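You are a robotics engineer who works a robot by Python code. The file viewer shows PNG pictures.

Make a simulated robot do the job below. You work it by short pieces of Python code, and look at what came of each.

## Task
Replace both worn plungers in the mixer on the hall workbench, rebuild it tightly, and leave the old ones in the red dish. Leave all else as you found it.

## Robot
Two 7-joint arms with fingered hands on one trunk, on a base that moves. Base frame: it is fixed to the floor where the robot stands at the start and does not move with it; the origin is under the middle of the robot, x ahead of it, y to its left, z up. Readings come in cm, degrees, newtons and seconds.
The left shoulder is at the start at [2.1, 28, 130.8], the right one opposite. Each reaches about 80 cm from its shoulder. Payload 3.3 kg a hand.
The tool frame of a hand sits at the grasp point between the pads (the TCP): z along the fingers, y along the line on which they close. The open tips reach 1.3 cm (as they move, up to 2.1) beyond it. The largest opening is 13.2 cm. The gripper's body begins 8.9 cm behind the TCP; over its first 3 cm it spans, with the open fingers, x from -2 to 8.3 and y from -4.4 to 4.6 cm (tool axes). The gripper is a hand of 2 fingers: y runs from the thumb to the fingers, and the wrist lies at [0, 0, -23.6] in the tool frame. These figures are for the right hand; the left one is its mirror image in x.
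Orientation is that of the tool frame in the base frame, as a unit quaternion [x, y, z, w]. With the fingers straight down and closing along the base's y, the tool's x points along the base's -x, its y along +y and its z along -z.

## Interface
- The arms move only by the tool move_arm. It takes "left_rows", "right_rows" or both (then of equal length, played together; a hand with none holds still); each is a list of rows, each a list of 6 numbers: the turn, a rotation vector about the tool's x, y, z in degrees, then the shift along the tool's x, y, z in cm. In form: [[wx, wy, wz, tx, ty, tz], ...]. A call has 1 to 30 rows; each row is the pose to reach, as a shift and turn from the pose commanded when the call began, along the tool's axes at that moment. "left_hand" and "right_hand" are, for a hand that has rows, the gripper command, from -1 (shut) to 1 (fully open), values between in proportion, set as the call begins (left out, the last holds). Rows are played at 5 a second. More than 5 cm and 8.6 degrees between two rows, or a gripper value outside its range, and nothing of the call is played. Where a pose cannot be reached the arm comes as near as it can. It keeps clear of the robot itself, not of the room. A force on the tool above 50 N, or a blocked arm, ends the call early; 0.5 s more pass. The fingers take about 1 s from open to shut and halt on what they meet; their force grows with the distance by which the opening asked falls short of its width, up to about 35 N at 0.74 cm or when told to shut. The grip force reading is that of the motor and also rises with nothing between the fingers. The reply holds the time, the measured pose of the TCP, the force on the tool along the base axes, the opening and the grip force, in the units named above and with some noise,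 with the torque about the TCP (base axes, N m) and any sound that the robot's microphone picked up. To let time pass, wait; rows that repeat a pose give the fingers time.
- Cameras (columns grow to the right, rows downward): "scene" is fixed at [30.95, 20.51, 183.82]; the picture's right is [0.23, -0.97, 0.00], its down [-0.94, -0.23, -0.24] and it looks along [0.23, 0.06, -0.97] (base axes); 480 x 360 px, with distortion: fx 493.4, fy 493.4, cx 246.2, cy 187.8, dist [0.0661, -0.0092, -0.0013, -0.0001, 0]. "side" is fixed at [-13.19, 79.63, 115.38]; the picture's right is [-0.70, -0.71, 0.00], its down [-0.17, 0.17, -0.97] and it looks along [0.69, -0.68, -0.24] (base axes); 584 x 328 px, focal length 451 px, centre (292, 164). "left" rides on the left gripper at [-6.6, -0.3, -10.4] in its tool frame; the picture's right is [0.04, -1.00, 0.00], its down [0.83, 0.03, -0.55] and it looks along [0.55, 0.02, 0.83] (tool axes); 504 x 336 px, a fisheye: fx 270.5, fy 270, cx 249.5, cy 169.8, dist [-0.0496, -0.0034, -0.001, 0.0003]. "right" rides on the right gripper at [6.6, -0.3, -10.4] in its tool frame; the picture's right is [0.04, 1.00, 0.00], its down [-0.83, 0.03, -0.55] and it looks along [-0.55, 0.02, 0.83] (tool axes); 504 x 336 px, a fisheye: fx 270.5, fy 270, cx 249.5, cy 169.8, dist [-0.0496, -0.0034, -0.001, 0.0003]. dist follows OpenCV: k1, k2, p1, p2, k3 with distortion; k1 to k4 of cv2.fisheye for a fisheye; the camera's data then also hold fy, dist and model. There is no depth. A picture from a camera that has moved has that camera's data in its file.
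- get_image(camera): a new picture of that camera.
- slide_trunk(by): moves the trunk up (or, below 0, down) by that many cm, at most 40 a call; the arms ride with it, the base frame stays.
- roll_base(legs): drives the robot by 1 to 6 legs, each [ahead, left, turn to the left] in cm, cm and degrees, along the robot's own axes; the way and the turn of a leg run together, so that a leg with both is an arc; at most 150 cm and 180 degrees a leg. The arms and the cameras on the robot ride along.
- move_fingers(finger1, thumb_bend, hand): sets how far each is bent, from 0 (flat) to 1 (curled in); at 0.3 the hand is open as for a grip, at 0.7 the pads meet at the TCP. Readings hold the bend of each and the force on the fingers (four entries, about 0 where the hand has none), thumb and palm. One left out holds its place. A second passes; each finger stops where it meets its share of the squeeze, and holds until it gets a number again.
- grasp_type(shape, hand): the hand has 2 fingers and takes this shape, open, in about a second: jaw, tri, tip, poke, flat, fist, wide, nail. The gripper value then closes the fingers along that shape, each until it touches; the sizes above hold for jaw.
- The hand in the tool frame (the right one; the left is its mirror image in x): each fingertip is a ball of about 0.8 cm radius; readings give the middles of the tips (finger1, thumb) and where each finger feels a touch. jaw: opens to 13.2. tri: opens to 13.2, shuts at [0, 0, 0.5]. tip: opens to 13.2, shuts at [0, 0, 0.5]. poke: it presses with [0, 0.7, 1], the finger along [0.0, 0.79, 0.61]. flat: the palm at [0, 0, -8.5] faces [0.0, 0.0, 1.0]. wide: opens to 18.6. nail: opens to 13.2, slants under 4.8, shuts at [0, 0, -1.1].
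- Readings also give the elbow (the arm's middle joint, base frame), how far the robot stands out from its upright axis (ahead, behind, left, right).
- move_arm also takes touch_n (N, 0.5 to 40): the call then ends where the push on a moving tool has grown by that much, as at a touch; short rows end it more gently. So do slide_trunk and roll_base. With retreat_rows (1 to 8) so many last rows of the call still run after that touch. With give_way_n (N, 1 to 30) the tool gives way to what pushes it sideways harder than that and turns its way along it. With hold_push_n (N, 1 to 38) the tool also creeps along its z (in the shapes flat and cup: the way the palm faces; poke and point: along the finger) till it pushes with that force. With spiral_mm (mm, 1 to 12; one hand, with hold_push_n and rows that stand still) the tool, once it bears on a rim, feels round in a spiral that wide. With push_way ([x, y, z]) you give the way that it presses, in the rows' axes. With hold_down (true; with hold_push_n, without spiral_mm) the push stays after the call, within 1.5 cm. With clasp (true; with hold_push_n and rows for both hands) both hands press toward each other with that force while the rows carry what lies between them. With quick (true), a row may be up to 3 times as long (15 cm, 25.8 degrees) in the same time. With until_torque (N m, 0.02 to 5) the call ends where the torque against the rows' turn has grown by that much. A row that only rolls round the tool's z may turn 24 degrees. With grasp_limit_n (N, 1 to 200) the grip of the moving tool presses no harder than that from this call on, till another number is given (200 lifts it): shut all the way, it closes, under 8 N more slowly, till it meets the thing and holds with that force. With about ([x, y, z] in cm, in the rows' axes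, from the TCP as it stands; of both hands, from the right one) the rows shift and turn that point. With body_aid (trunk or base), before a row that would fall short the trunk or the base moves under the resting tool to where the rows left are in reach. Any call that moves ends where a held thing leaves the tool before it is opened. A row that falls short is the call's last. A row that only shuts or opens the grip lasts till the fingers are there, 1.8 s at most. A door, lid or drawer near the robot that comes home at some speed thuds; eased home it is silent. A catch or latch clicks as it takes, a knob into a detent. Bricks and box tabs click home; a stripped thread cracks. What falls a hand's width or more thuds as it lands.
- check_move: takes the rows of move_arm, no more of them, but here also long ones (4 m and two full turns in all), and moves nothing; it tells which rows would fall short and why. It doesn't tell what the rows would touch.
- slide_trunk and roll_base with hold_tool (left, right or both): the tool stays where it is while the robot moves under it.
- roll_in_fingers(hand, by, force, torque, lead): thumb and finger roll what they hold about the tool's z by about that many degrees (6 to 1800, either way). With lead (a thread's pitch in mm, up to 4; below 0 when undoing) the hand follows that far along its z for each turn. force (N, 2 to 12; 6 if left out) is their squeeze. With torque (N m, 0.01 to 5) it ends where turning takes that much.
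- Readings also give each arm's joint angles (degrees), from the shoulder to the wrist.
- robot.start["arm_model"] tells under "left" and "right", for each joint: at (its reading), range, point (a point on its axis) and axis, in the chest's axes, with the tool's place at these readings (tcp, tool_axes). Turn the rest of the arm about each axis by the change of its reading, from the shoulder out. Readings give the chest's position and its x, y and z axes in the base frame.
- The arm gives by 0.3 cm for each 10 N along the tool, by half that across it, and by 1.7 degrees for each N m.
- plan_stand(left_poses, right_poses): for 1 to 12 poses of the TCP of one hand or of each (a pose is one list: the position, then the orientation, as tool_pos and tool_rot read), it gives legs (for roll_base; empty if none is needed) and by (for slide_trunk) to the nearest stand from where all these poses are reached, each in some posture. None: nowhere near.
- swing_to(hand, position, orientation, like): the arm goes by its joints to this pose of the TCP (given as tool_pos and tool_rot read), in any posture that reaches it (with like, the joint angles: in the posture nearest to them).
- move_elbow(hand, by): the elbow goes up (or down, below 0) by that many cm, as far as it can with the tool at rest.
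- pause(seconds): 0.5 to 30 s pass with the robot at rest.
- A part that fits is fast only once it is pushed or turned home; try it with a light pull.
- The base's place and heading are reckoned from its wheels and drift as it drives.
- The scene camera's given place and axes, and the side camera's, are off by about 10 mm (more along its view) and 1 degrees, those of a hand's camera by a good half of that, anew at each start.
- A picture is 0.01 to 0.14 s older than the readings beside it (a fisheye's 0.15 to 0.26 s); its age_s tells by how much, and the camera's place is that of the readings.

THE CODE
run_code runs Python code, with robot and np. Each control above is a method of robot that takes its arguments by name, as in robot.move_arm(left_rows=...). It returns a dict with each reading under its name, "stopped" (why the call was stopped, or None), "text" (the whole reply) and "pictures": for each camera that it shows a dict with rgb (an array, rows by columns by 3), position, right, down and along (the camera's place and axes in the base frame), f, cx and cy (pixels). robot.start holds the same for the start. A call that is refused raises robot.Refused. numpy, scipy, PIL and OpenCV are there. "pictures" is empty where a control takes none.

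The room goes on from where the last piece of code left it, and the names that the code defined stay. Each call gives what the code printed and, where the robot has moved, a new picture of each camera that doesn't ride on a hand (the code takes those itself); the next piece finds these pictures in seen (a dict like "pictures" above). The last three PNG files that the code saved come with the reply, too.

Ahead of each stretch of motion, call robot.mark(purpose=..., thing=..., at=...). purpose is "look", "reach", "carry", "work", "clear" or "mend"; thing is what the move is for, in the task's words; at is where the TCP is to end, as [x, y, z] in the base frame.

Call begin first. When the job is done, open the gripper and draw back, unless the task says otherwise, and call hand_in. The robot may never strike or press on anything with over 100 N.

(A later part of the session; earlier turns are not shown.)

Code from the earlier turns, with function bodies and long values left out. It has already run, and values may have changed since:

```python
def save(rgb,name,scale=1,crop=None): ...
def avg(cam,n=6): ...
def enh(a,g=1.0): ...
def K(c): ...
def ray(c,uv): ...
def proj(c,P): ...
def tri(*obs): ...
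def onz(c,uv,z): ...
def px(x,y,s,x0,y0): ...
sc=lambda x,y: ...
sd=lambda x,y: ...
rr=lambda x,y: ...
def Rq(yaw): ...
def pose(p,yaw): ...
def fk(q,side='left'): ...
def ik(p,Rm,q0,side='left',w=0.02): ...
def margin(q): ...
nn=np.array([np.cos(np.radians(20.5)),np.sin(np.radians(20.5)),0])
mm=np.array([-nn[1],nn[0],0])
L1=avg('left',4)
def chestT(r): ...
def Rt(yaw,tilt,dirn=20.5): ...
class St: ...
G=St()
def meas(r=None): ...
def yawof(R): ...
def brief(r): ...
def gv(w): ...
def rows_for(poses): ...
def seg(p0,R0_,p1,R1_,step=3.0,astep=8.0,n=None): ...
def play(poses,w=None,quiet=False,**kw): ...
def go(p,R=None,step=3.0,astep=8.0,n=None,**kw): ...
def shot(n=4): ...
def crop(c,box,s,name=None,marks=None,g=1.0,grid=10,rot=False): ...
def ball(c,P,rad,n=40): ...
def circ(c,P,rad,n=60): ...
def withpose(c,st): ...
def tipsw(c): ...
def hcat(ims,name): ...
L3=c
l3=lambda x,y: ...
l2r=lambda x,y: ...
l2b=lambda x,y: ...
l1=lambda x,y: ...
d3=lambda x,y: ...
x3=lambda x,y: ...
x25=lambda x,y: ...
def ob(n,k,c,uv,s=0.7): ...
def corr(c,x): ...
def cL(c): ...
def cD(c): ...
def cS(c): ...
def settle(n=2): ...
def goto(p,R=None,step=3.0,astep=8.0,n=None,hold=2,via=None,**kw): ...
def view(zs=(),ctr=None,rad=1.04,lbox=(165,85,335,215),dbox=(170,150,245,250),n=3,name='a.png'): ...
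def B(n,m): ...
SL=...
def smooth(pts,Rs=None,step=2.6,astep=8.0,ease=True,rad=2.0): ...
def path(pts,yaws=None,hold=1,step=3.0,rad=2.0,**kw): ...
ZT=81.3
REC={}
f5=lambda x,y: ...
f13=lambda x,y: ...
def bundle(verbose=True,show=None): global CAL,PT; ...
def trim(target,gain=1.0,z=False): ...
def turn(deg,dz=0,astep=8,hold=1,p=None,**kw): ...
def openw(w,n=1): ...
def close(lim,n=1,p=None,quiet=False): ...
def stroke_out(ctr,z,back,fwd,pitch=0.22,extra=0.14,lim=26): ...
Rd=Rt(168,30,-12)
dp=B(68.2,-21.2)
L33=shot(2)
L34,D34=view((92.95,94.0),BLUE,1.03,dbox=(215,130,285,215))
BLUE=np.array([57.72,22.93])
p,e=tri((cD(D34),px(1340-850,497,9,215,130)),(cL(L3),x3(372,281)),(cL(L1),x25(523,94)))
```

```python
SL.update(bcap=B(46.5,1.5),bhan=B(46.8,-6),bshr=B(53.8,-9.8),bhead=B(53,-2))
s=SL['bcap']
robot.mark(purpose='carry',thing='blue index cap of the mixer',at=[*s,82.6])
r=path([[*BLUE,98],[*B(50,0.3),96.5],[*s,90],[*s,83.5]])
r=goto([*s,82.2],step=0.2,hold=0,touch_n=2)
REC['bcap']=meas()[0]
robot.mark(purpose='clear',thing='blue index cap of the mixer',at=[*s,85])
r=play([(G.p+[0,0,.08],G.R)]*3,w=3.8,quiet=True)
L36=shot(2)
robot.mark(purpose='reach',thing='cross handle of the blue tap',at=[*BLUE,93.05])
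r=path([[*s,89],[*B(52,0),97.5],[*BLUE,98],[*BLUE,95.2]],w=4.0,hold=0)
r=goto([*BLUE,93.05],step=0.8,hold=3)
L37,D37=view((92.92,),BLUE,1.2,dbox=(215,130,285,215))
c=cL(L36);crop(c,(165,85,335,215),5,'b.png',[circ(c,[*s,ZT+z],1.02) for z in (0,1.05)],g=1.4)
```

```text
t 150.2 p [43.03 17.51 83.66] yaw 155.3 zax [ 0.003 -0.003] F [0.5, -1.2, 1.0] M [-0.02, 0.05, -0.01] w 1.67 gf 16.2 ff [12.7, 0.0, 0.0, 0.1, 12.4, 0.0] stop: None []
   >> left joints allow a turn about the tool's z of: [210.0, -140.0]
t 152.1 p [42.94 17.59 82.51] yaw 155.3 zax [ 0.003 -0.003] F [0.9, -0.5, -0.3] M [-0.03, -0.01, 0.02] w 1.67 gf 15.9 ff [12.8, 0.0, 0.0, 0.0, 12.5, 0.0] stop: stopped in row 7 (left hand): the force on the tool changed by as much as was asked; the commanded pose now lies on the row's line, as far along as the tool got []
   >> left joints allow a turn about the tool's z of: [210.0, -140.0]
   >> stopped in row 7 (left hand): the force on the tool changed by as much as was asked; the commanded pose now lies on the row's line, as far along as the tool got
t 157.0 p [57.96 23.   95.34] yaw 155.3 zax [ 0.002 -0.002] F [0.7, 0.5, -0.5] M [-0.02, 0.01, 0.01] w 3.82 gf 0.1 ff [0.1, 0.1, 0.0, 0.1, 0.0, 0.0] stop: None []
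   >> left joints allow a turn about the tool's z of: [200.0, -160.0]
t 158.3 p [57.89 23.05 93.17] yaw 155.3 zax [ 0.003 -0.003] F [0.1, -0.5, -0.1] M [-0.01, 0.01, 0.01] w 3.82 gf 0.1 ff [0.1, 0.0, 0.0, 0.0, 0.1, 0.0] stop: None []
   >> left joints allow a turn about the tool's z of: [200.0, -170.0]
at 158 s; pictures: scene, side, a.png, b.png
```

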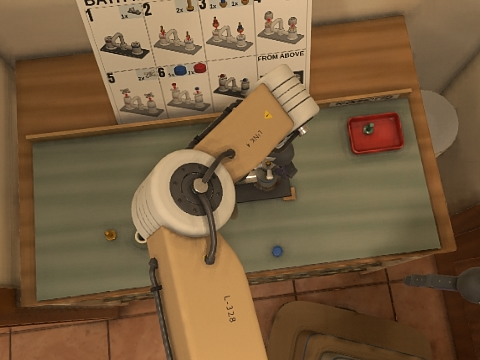

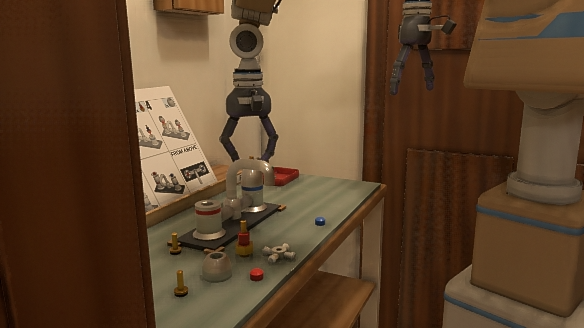

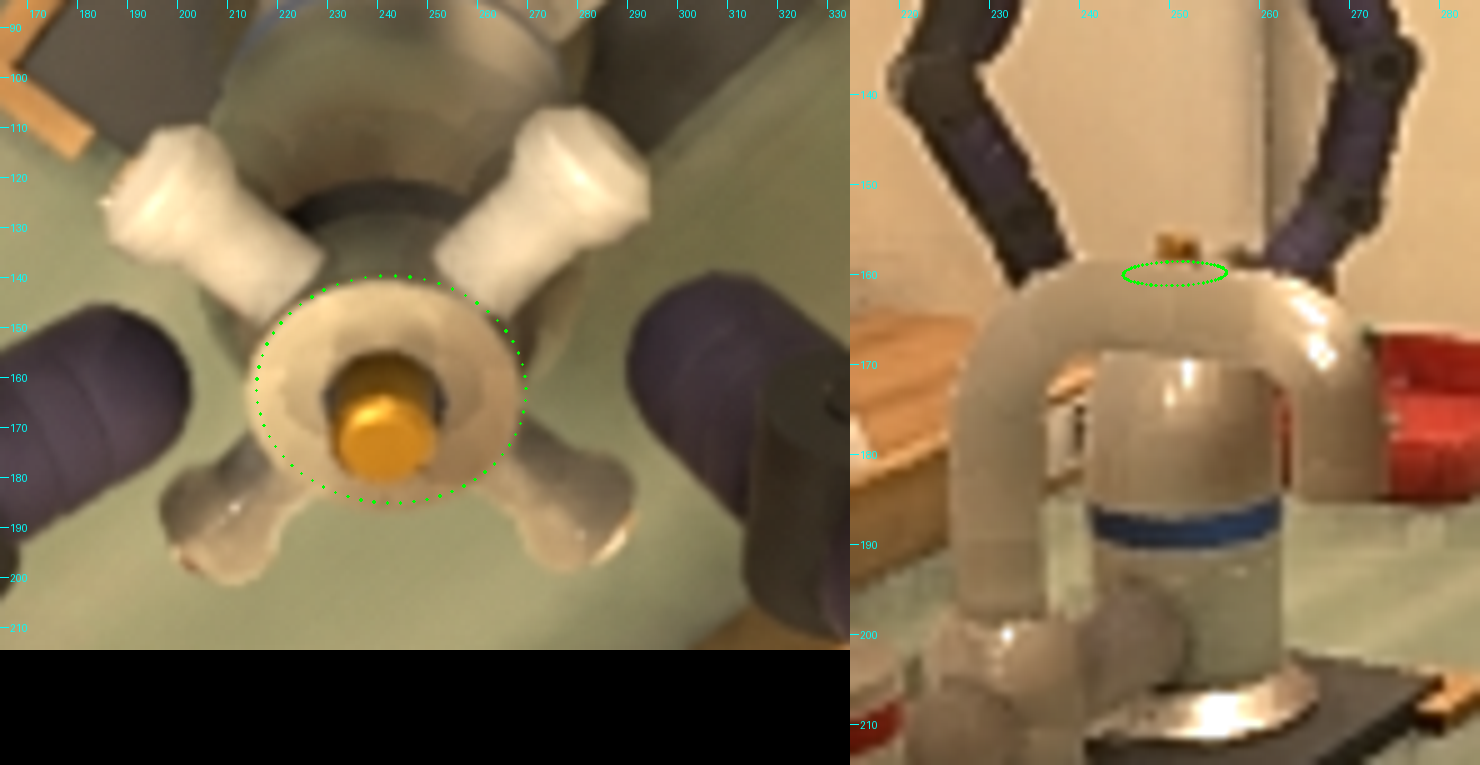

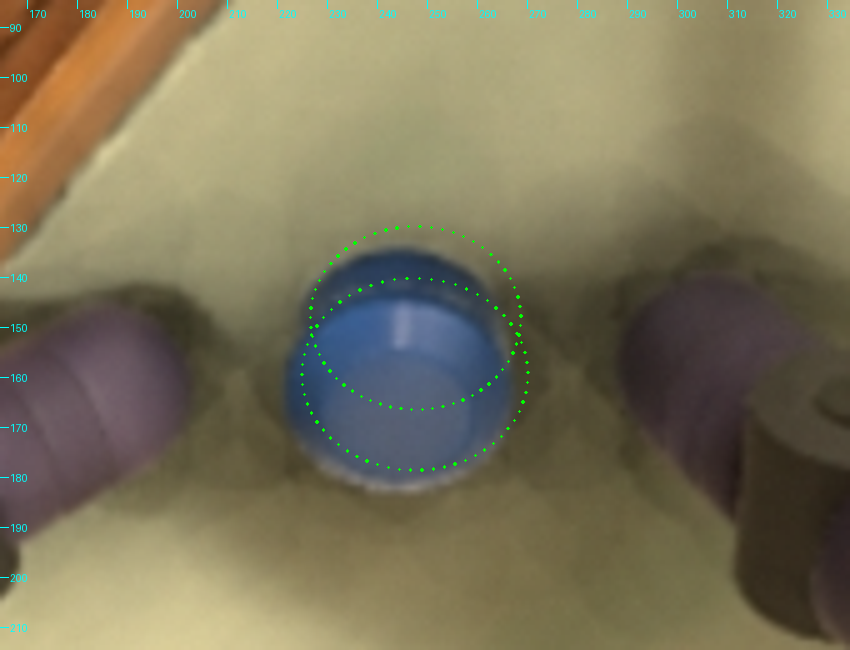

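```python
r=close(14,n=5,p=trim(BLUE,0.4)+[0,0,-.05])
s=SL['bhan']
robot.mark(purpose='carry',thing='cross handle of the blue tap',at=[*s,82.7])
r=goto(G.p+[0,0,2.7],step=0.45,touch_n=8,hold=0)
L38=shot(2)
if not r['stopped'] and r['left_gripper_width']>1.5:
    r=path([[*BLUE,98],[*(s*.8+BLUE*.2),96.5],[*s,90],[*s,83.5]])
    r=goto([*s,82.2],step=0.2,hold=0,touch_n=2)
    REC['bhan']=meas()[0]
L39,D39=view(dbox=(290,160,380,240))
```

```text
t 160.3 p [57.89 23.   93.18] yaw 155.3 zax [ 0.003 -0.003] F [0.9, -0.2, -0.1] M [0.0, -0.01, -0.03] w 1.81 gf 6.3 ff [6.0, 0.1, 0.0, 0.0, 6.0, 0.0] stop: None []
   >> left joints allow a turn about the tool's z of: [200.0, -170.0]
t 162.0 p [57.87 22.97 95.72] yaw 155.3 zax [ 0.003 -0.003] F [-0.5, -0.4, -0.4] M [0.02, 0.01, 0.01] w 1.8 gf 13.8 ff [12.5, 0.0, 0.0, 0.0, 12.7, 0.0] stop: None []
   >> left joints allow a turn about the tool's z of: [200.0, -160.0]
t 165.0 p [46.05 10.66 83.51] yaw 155.3 zax [ 0.003 -0.003] F [0.3, -0.6, -0.5] M [-0.01, 0.01, 0.01] w 1.87 gf 5.9 ff [6.8, 0.0, 0.0, 0.1, 6.4, 0.0] stop: None []
   >> left joints allow a turn about the tool's z of: [220.0, -140.0]
t 166.9 p [46.13 10.88 82.73] yaw 155.3 zax [ 0.003 -0.003] F [1.2, -0.1, 0.6] M [-0.01, -0.02, 0.0] w 1.84 gf 7.9 ff [7.6, 0.0, 0.0, 0.0, 7.3, 0.0] stop: stopped in row 7 (left hand): the force on the tool changed by as much as was asked; the commanded pose now lies on the row's line, as far along as the tool got []
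   >> left joints allow a turn about the tool's z of: [220.0, -140.0]
   >> stopped in row 7 (left hand): the force on the tool changed by as much as was asked; the commanded pose now lies on the row's line, as far along as the tool got
at 167 s; pictures: scene, side, a.png
```

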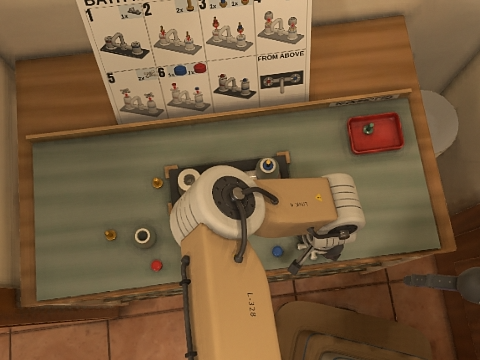

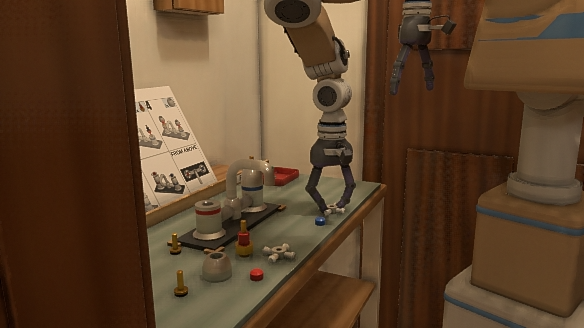

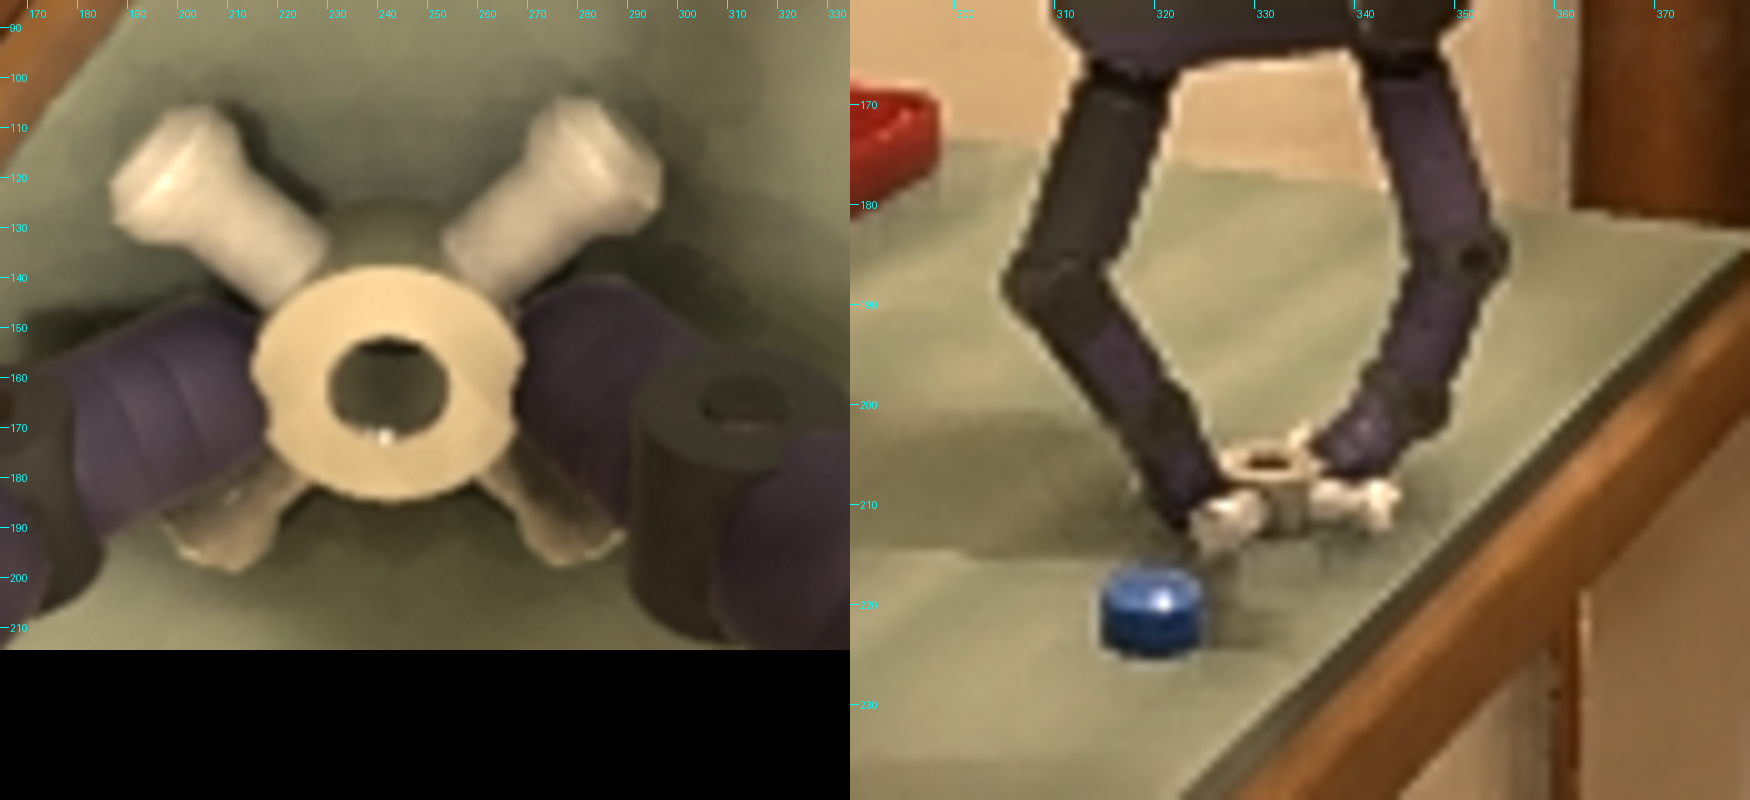

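```python
s=SL['bhan']
robot.mark(purpose='clear',thing='cross handle of the blue tap',at=[*s,85])
r=play([(G.p+[0,0,.05],G.R)]*3,w=4.0,quiet=True)
L40=shot(2)
robot.mark(purpose='reach',thing='cover of the blue tap',at=[*BLUE,89.45])
r=path([[*s,89],[*(s*.6+BLUE*.4),97],[*BLUE,97.5],[*BLUE,93.5]],[155.5,146,135,135],w=6.4,hold=0)
r=goto([*BLUE,89.5],step=1.4,hold=3)
L41,D41=view((91.43,),BLUE,1.53,lbox=(150,70,350,235),dbox=(215,130,285,215))
```

```text
t 171.4 p [57.59 22.99 93.48] yaw 134.8 zax [ 0. -0.] F [-0.6, -0.1, -0.2] M [0.02, -0.02, -0.02] w 6.36 gf 0.0 ff [0.1, 0.0, 0.1, 0.1, 0.0, 0.0] stop: None []
   >> left joints allow a turn about the tool's z of: [180.0, -190.0]
t 172.6 p [57.63 23.12 89.45] yaw 134.8 zax [ 0. -0.] F [0.6, -1.1, 0.5] M [-0.05, -0.01, 0.0] w 6.36 gf 0.1 ff [0.0, 0.0, 0.0, 0.0, 0.0, 0.0] stop: None []
   >> left joints allow a turn about the tool's z of: [180.0, -190.0]
at 173 s; pictures: scene, side, a.png
```

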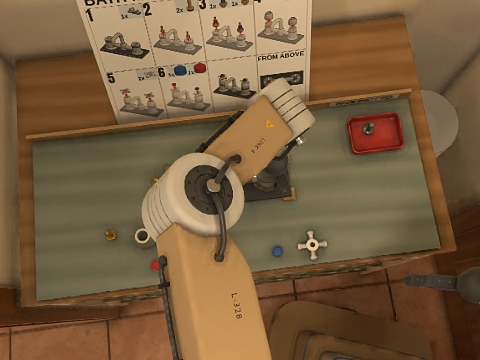

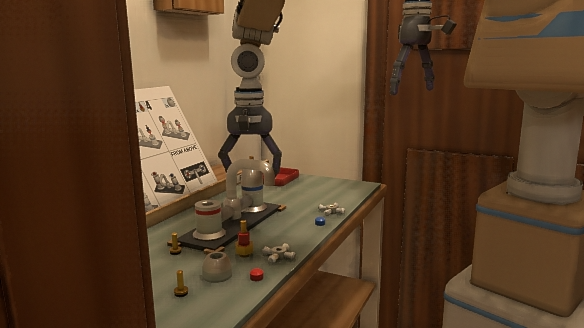

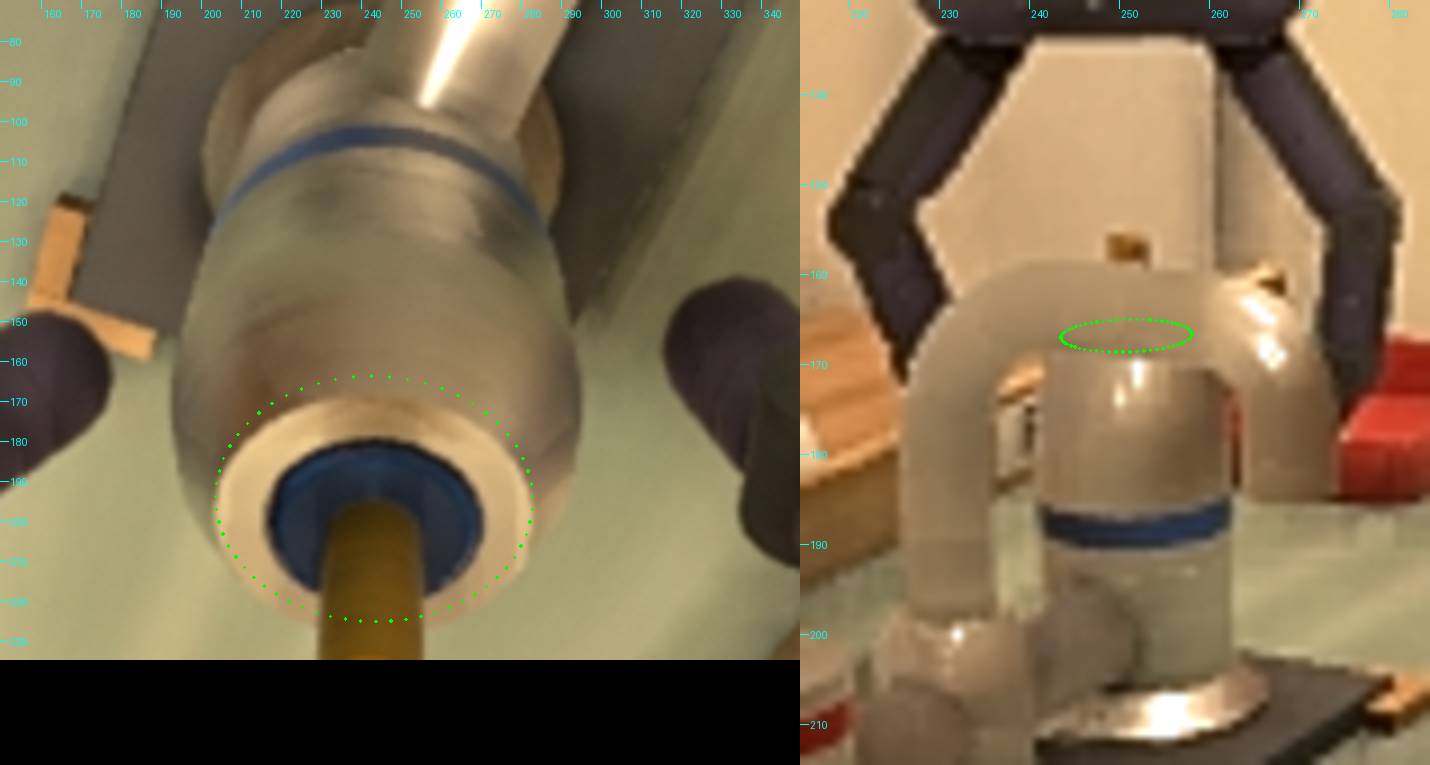

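```python
r=close(16,n=5,p=trim(BLUE,0.5))
REC['bshr_grip']=meas()[0]
s=SL['bshr']
robot.mark(purpose='carry',thing='cover of the blue tap',at=[*s,82.8])
r=goto(G.p+[0,0,3.6],step=0.5,touch_n=8,hold=0)
if not r['stopped'] and r['left_gripper_width']>3:
    r=path([[*BLUE,98.5],[*(s*.85+BLUE*.15),97],[*s,90],[*s,83.6]],rad=1.8)
    r=goto([*s,82.2],step=0.2,hold=0,touch_n=2)
    REC['bshr']=meas()[0]
L42,D42=view(lbox=(150,70,350,235),dbox=(230,140,350,230))
```

```text
t 174.1 p [57.8  23.03 89.46] yaw 135.0 zax [ 0. -0.] F [0.3, 0.3, -0.5] M [-0.01, 0.02, -0.05] w 3.87 gf 16.3 ff [12.5, 0.1, 0.0, 0.0, 12.5, 0.0] stop: None []
   >> left joints allow a turn about the tool's z of: [180.0, -190.0]
t 176.0 p [57.68 22.8  93.11] yaw 135.0 zax [ 0.001 -0.003] F [0.2, 0.5, -1.1] M [-0.02, 0.01, 0.0] w 3.81 gf 16.3 ff [15.2, 0.0, 0.0, 0.0, 15.2, 0.1] stop: None []
   >> left joints allow a turn about the tool's z of: [180.0, -190.0]
t 178.8 p [53.83  9.7  83.49] yaw 135.0 zax [ 0. -0.] F [1.0, -0.2, -0.4] M [-0.02, 0.0, -0.02] w 3.81 gf 16.3 ff [15.0, 0.0, 0.0, 0.1, 15.2, 0.1] stop: None []
   >> left joints allow a turn about the tool's z of: [200.0, -180.0]
t 180.5 p [53.75  9.73 82.59] yaw 134.8 zax [-0.001 -0.002] F [-0.4, 1.1, -0.1] M [-0.03, 0.03, -0.01] w 3.83 gf 16.1 ff [15.8, 0.1, 0.0, 0.0, 15.7, 0.0] stop: stopped in row 6 (left hand): the force on the tool changed by as much as was asked; the commanded pose now lies on the row's line, as far along as the tool got []
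   >> left joints allow a turn about the tool's z of: [200.0, -180.0]
   >> stopped in row 6 (left hand): the force on the tool changed by as much as was asked; the commanded pose now lies on the row's line, as far along as the tool got
at 181 s; pictures: scene, side, a.png
```

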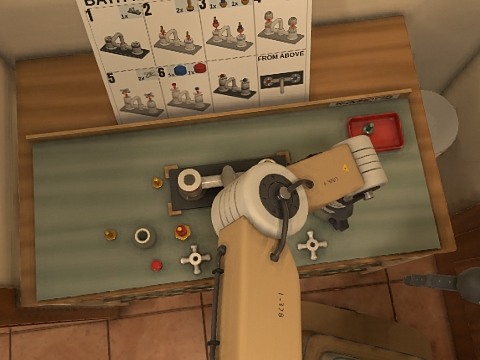

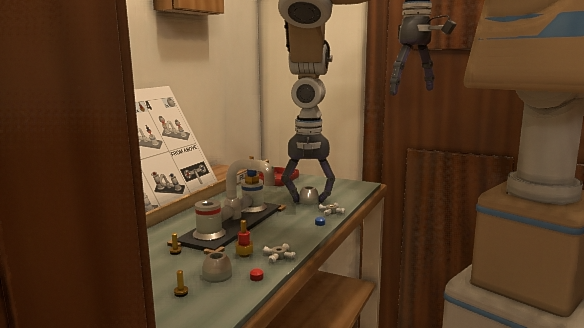

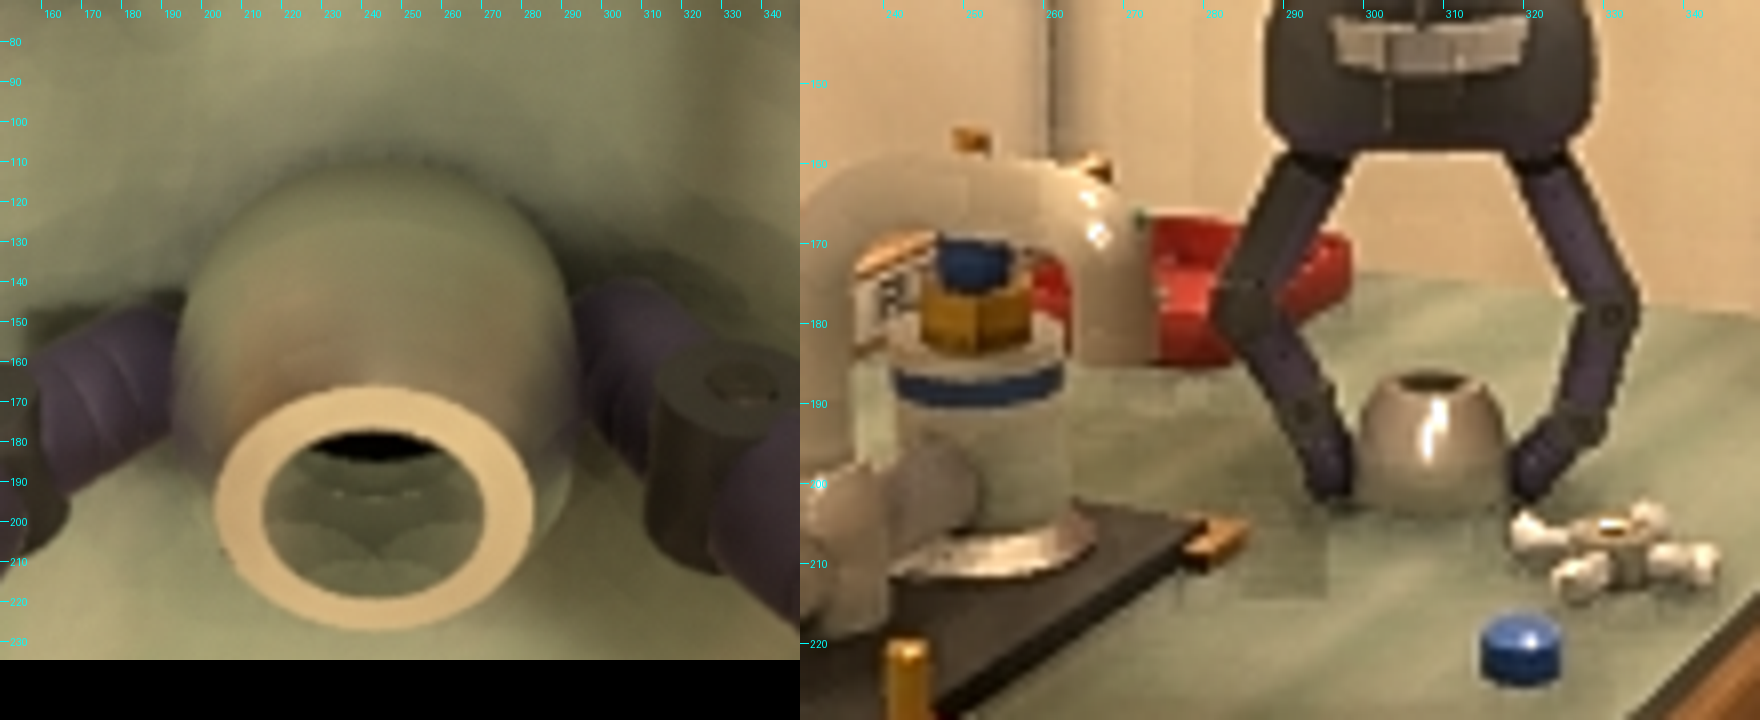

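```python
s=SL['bshr']
robot.mark(purpose='clear',thing='cover of the blue tap',at=[*s,88])
r=play([(G.p+[0,0,.05],G.R)]*3,w=5.4,quiet=True)
L43=shot(2)
robot.mark(purpose='reach',thing='blue valve head',at=[*BLUE,89.7])
r=path([[*s,88.5],[*(s*.55+BLUE*.45),97],[*BLUE,97.5],[*BLUE,92.5]],[135,75,20,-9],hold=0)
r=goto([*BLUE,89.75],step=1.0,hold=4,w=4.6)
L44,D44=view((88.2,),BLUE,2.28,lbox=(170,100,330,240),dbox=(225,145,280,205))
```

```text
t 186.7 p [57.65 22.76 92.51] yaw -8.4 zax [-0.004  0.004] F [-0.8, 0.1, -0.6] M [-0.02, 0.01, 0.0] w 5.38 gf 0.1 ff [0.0, 0.0, 0.1, 0.0, 0.0, 0.0] stop: None []
   >> left joints allow a turn about the tool's z of: [30.0, -330.0]
t 188.2 p [57.8  22.79 89.85] yaw -8.3 zax [-0.002  0.004] F [0.3, 0.1, 0.1] M [0.0, 0.03, 0.0] w 4.53 gf 0.1 ff [0.1, 0.0, 0.0, 0.0, 0.0, 0.0] stop: None []
   >> left joints allow a turn about the tool's z of: [30.0, -340.0]
at 188 s; pictures: scene, side, a.png
```

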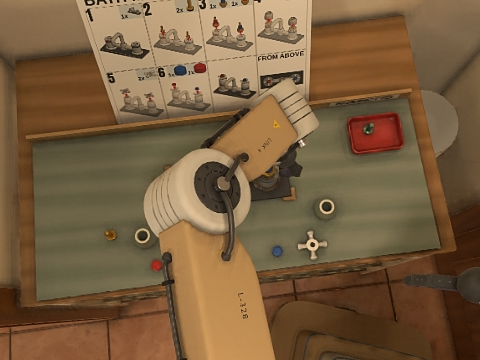

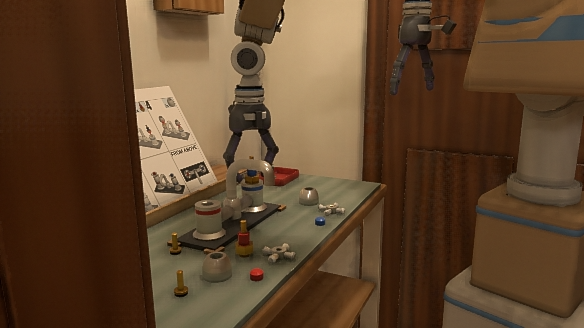

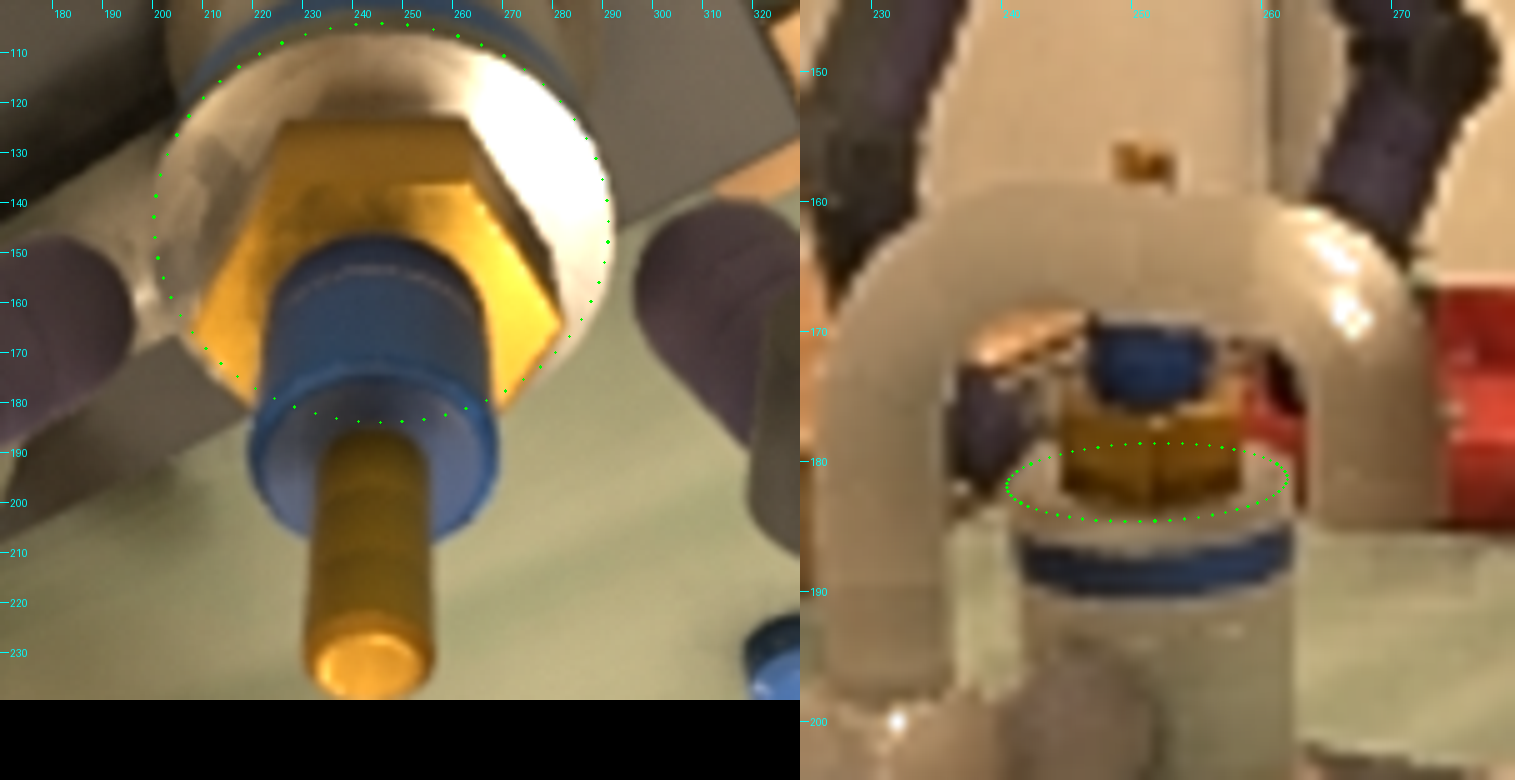

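```python
BLUE=np.array([57.69,22.93])
r=close(32,n=6,p=[57.69,22.95,89.68]);print(r.get('left_touch'))
robot.mark(purpose='work',thing='blue valve head',at=[*BLUE,90.3])
r=turn(8,astep=2,hold=0,until_torque=0.9)
L45=shot(2)
r=turn(16,astep=4,hold=0,until_torque=0.9)
L46=shot(2)
hcat([crop(L45,(170,100,330,240),5),crop(L46,(170,100,330,240),5)],'a.png')
```

```text
t 190.4 p [57.92 22.87 89.81] yaw -8.5 zax [0.004 0.004] F [2.4, -1.5, -0.8] M [0.06, -0.02, -0.02] w 2.92 gf 31.9 ff [28.1, 0.0, 0.0, 0.0, 28.8, 0.0] stop: None []
   >> left joints allow a turn about the tool's z of: [30.0, -340.0]
[[0.09, 1.7, 0.38], [0.1, -1.68, 0.4]]
t 191.5 p [57.72 22.83 89.74] yaw -1.1 zax [ 0.002 -0.   ] F [1.2, -1.2, -0.3] M [0.07, 0.0, -0.15] w 2.93 gf 31.5 ff [27.5, 0.0, 0.0, 0.0, 28.7, 0.0] stop: None []
   >> left joints allow a turn about the tool's z of: [40.0, -330.0]
t 192.7 p [57.73 22.87 89.78] yaw 14.7 zax [ 0.002 -0.002] F [1.4, -1.8, 0.3] M [0.02, 0.01, -0.29] w 2.9 gf 31.9 ff [27.9, 0.1, 0.0, 0.0, 30.7, 0.0] stop: None []
   >> left joints allow a turn about the tool's z of: [60.0, -310.0]
at 193 s; pictures: scene, side, a.png
```

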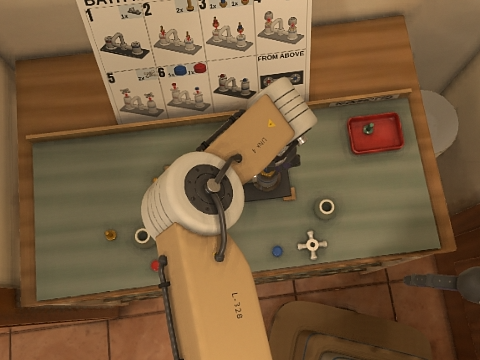

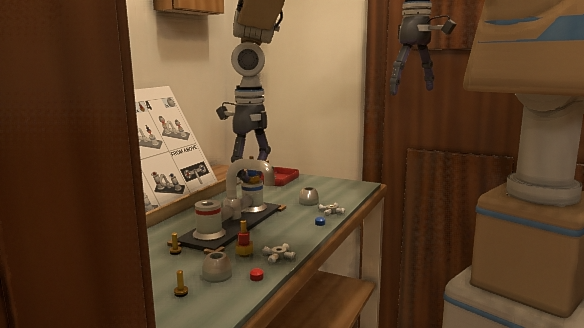

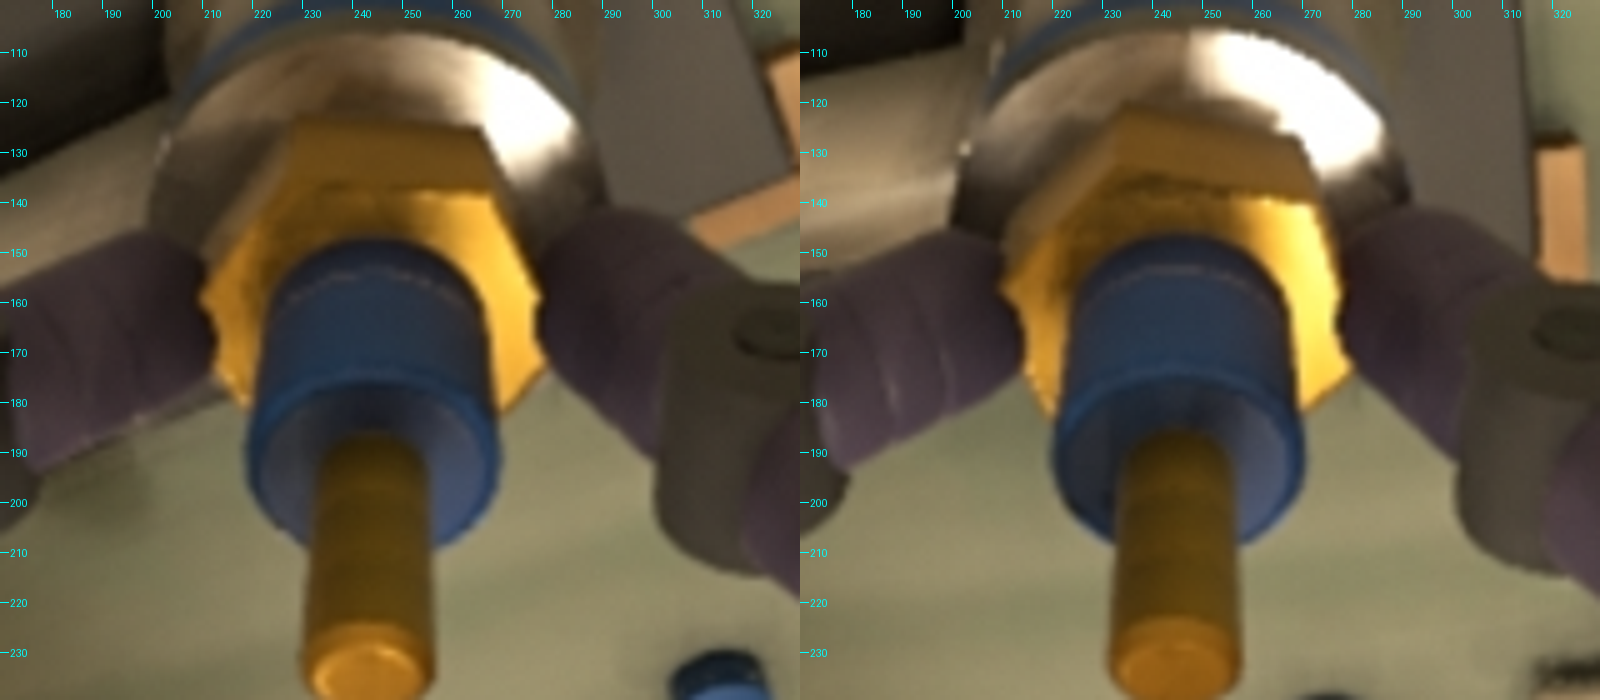

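```python
r=turn(306,dz=0.19,astep=16,hold=1,until_torque=0.6)
L47=shot(2)
if not r['stopped']:
    r=stroke_out(BLUE,89.88,348,348,pitch=0.2,extra=0.03)
L48=shot(2)
hcat([crop(L47,(170,100,330,240),5),crop(L48,(170,100,330,240),5)],'a.png')
```

```text
t 197.3 p [57.71 22.83 89.92] yaw 321.4 zax [0.007 0.002] F [2.1, -0.7, 0.1] M [-0.02, 0.02, -0.04] w 2.79 gf 32.1 ff [21.5, 0.0, 0.0, 0.1, 21.2, 0.0] stop: None []
   >> left joints allow a turn about the tool's z of: [360.0, -10.0]
t 209.0 p [57.63 22.83 90.15] yaw 321.1 zax [-0.002  0.001] F [0.9, 1.8, 0.2] M [0.03, -0.05, 0.0] w 2.92 gf 26.5 ff [24.9, 0.0, 0.1, 0.1, 23.3, 0.0] stop: None []
   >> left joints allow a turn about the tool's z of: [360.0, -10.0]
mean F [0.61, 1.75, -0.66]
at 209 s; pictures: scene, side, a.png
```

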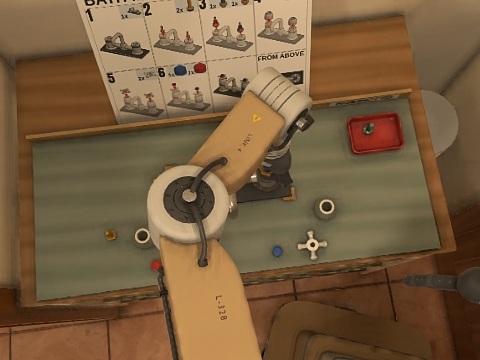

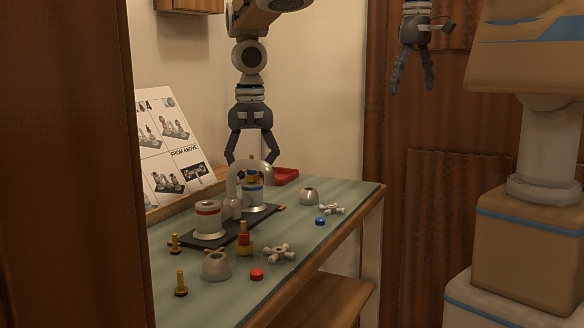

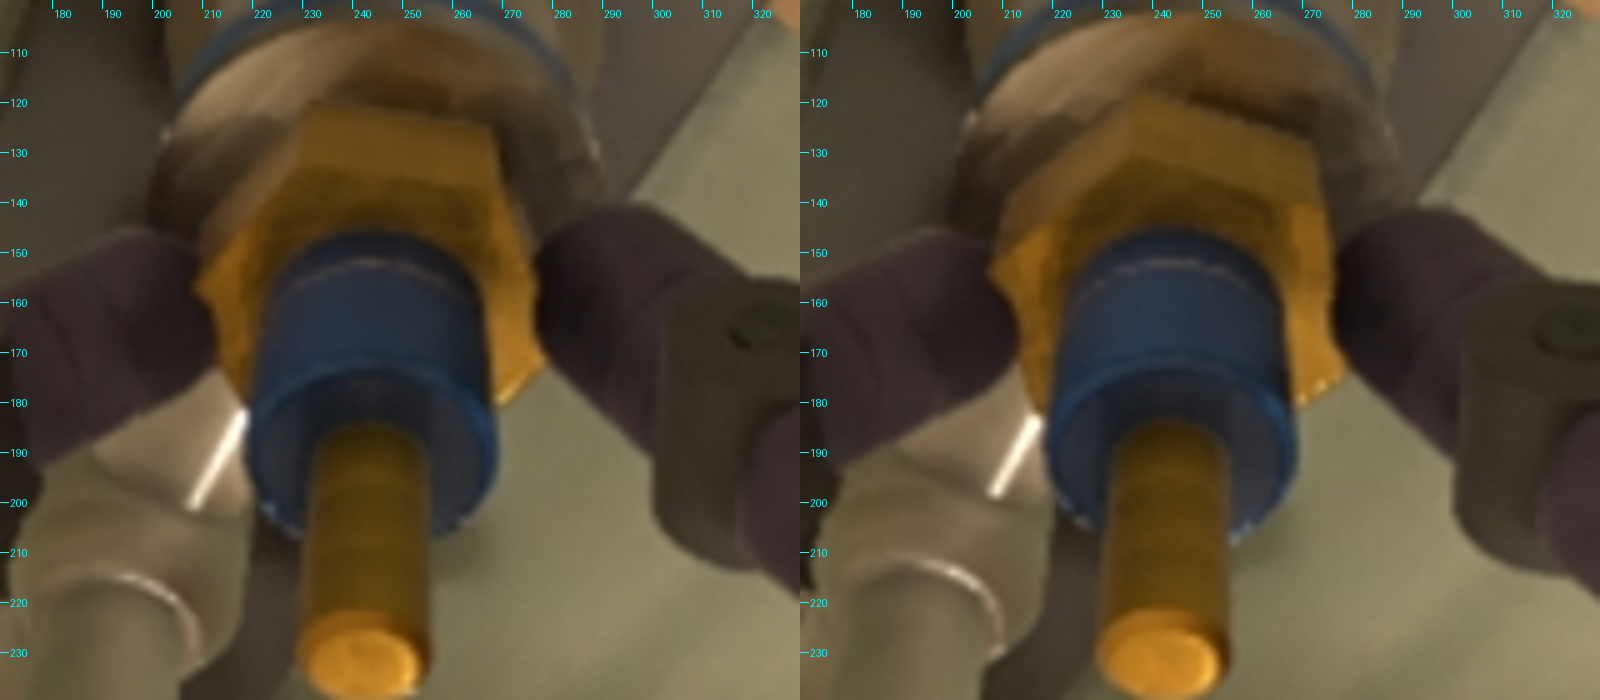

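```python
r=stroke_out(BLUE,90.06,358,360,pitch=0.2,extra=0.14)
L49,D49=view(lbox=(170,100,330,240),dbox=(225,145,280,205))
```

```text
t 220.7 p [57.43 22.79 90.42] yaw 323.3 zax [0.003 0.003] F [0.4, 0.5, -0.5] M [0.0, 0.0, -0.04] w 2.88 gf 25.9 ff [25.2, 0.1, 0.0, 0.0, 24.2, 0.0] stop: None []
   >> left joints allow a turn about the tool's z of: [360.0, 0.0]
mean F [-0.01, 1.0, -0.19]
at 221 s; pictures: scene, side, a.png
```

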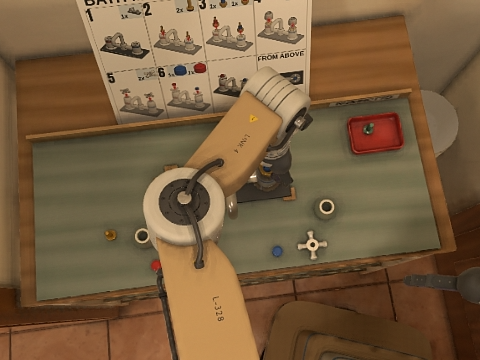

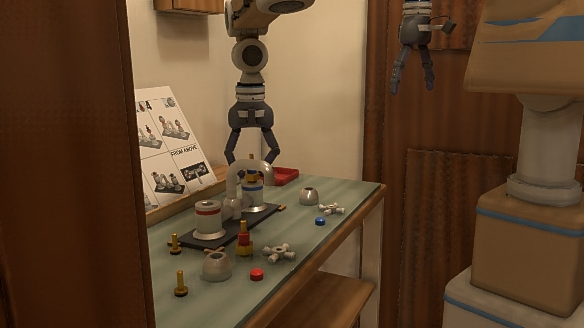

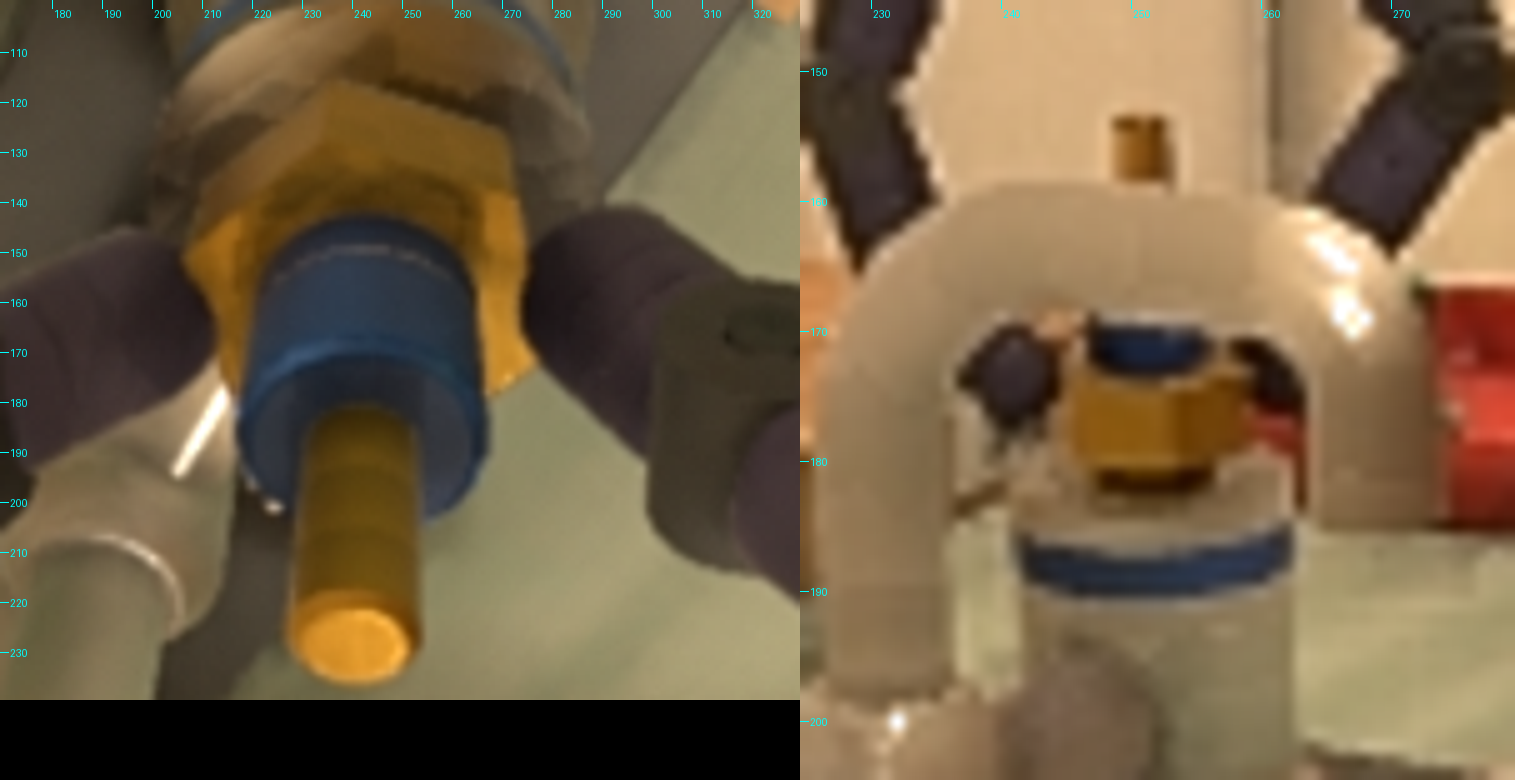

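```python
r=goto([*G.p[:2],91.6],step=0.2,touch_n=6,hold=2)
print(r.get('left_mean force'))
L50,D50=view(lbox=(170,100,330,240),dbox=(225,135,280,205))
```

```text
t 221.9 p [57.42 22.77 90.46] yaw 323.2 zax [0.001 0.004] F [0.0, 0.7, -3.8] M [0.0, 0.0, 0.0] w 2.88 gf 26.0 ff [23.5, 0.0, 0.0, 0.1, 23.5, 0.0] stop: stopped in row 3 (left hand): the force on the tool changed by as much as was asked; the commanded pose now lies on the row's line, as far along as the tool got []
   >> left joints allow a turn about the tool's z of: [360.0, 0.0]
   >> stopped in row 3 (left hand): the force on the tool changed by as much as was asked; the commanded pose now lies on the row's line, as far along as the tool got
None
at 222 s; pictures: scene, side, a.png
```

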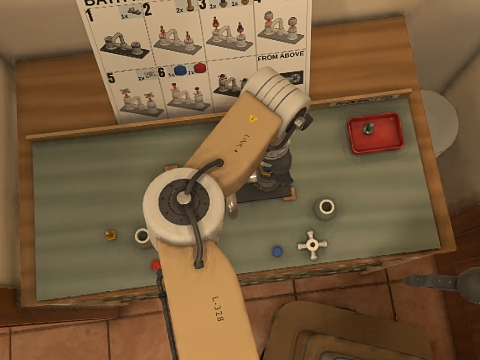

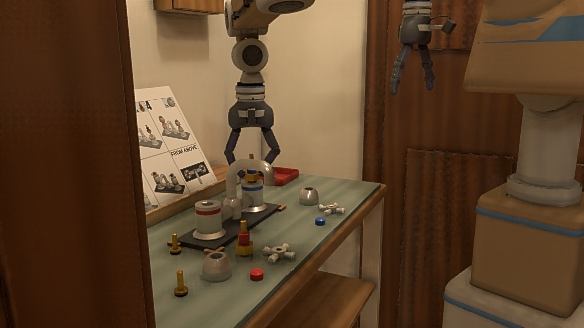

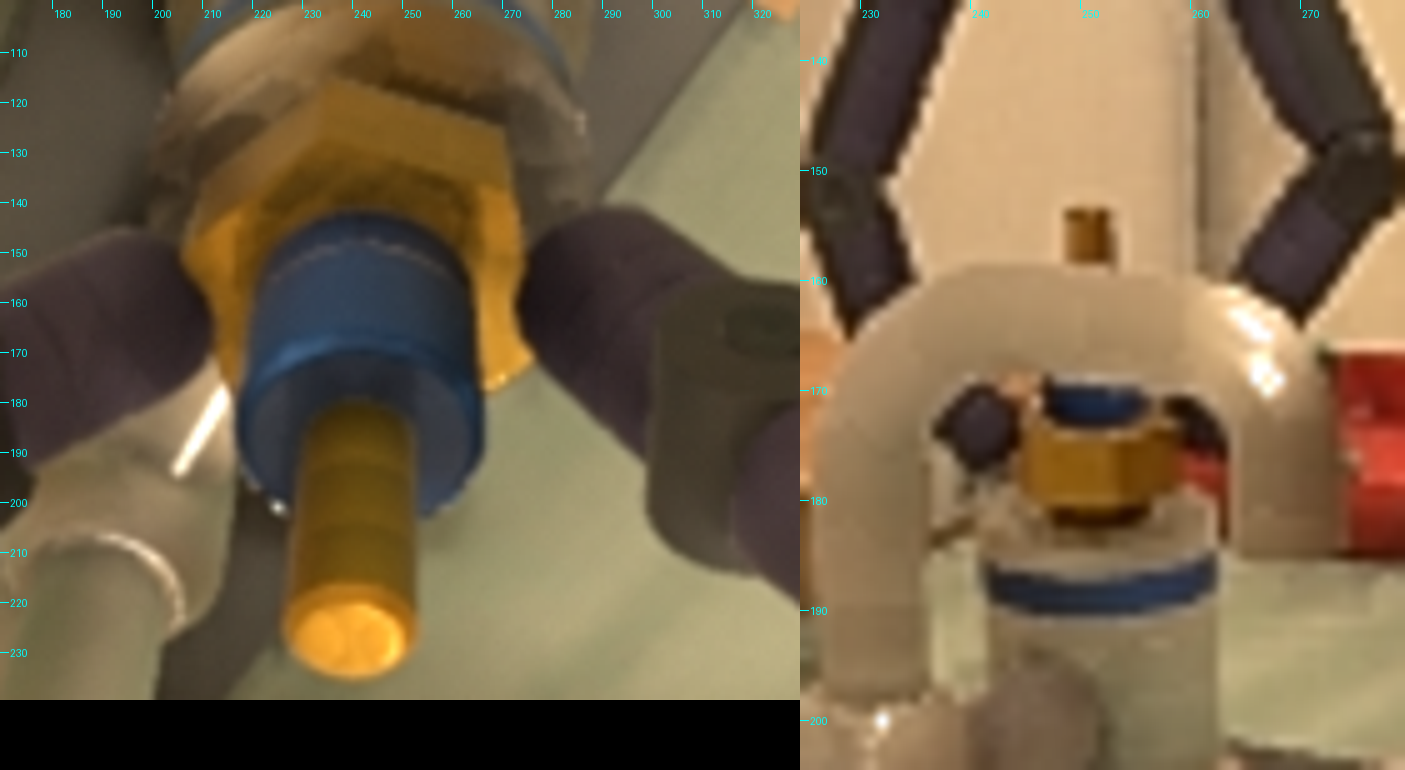

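```python
r=stroke_out(BLUE,90.22,139,130,pitch=0.2,extra=0.12)
robot.mark(purpose='carry',thing='blue valve head',at=[*SL['bhead'],83.6])
r=goto([*BLUE,94.0],step=0.45,touch_n=6,hold=1)
print(r.get('left_mean force'))
L51,D51=view(lbox=(170,80,330,240),dbox=(225,125,280,205))
```

```text
t 229.0 p [57.93 22.85 90.43] yaw 314.5 zax [0.001 0.002] F [0.0, 0.7, 0.2] M [0.02, 0.01, 0.04] w 2.89 gf 12.1 ff [10.8, 0.0, 0.0, 0.1, 10.5, 0.0] stop: None []
   >> left joints allow a turn about the tool's z of: [360.0, -10.0]
mean F [-0.27, 0.16, 0.02]
t 231.2 p [58.   22.93 94.07] yaw 314.4 zax [0. 0.] F [0.0, 0.1, -0.6] M [0.02, 0.01, -0.02] w 2.89 gf 26.2 ff [23.2, 0.0, 0.1, 0.1, 22.6, 0.0] stop: None []
   >> left joints allow a turn about the tool's z of: [360.0, -10.0]
None
at 231 s; pictures: scene, side, a.png
```

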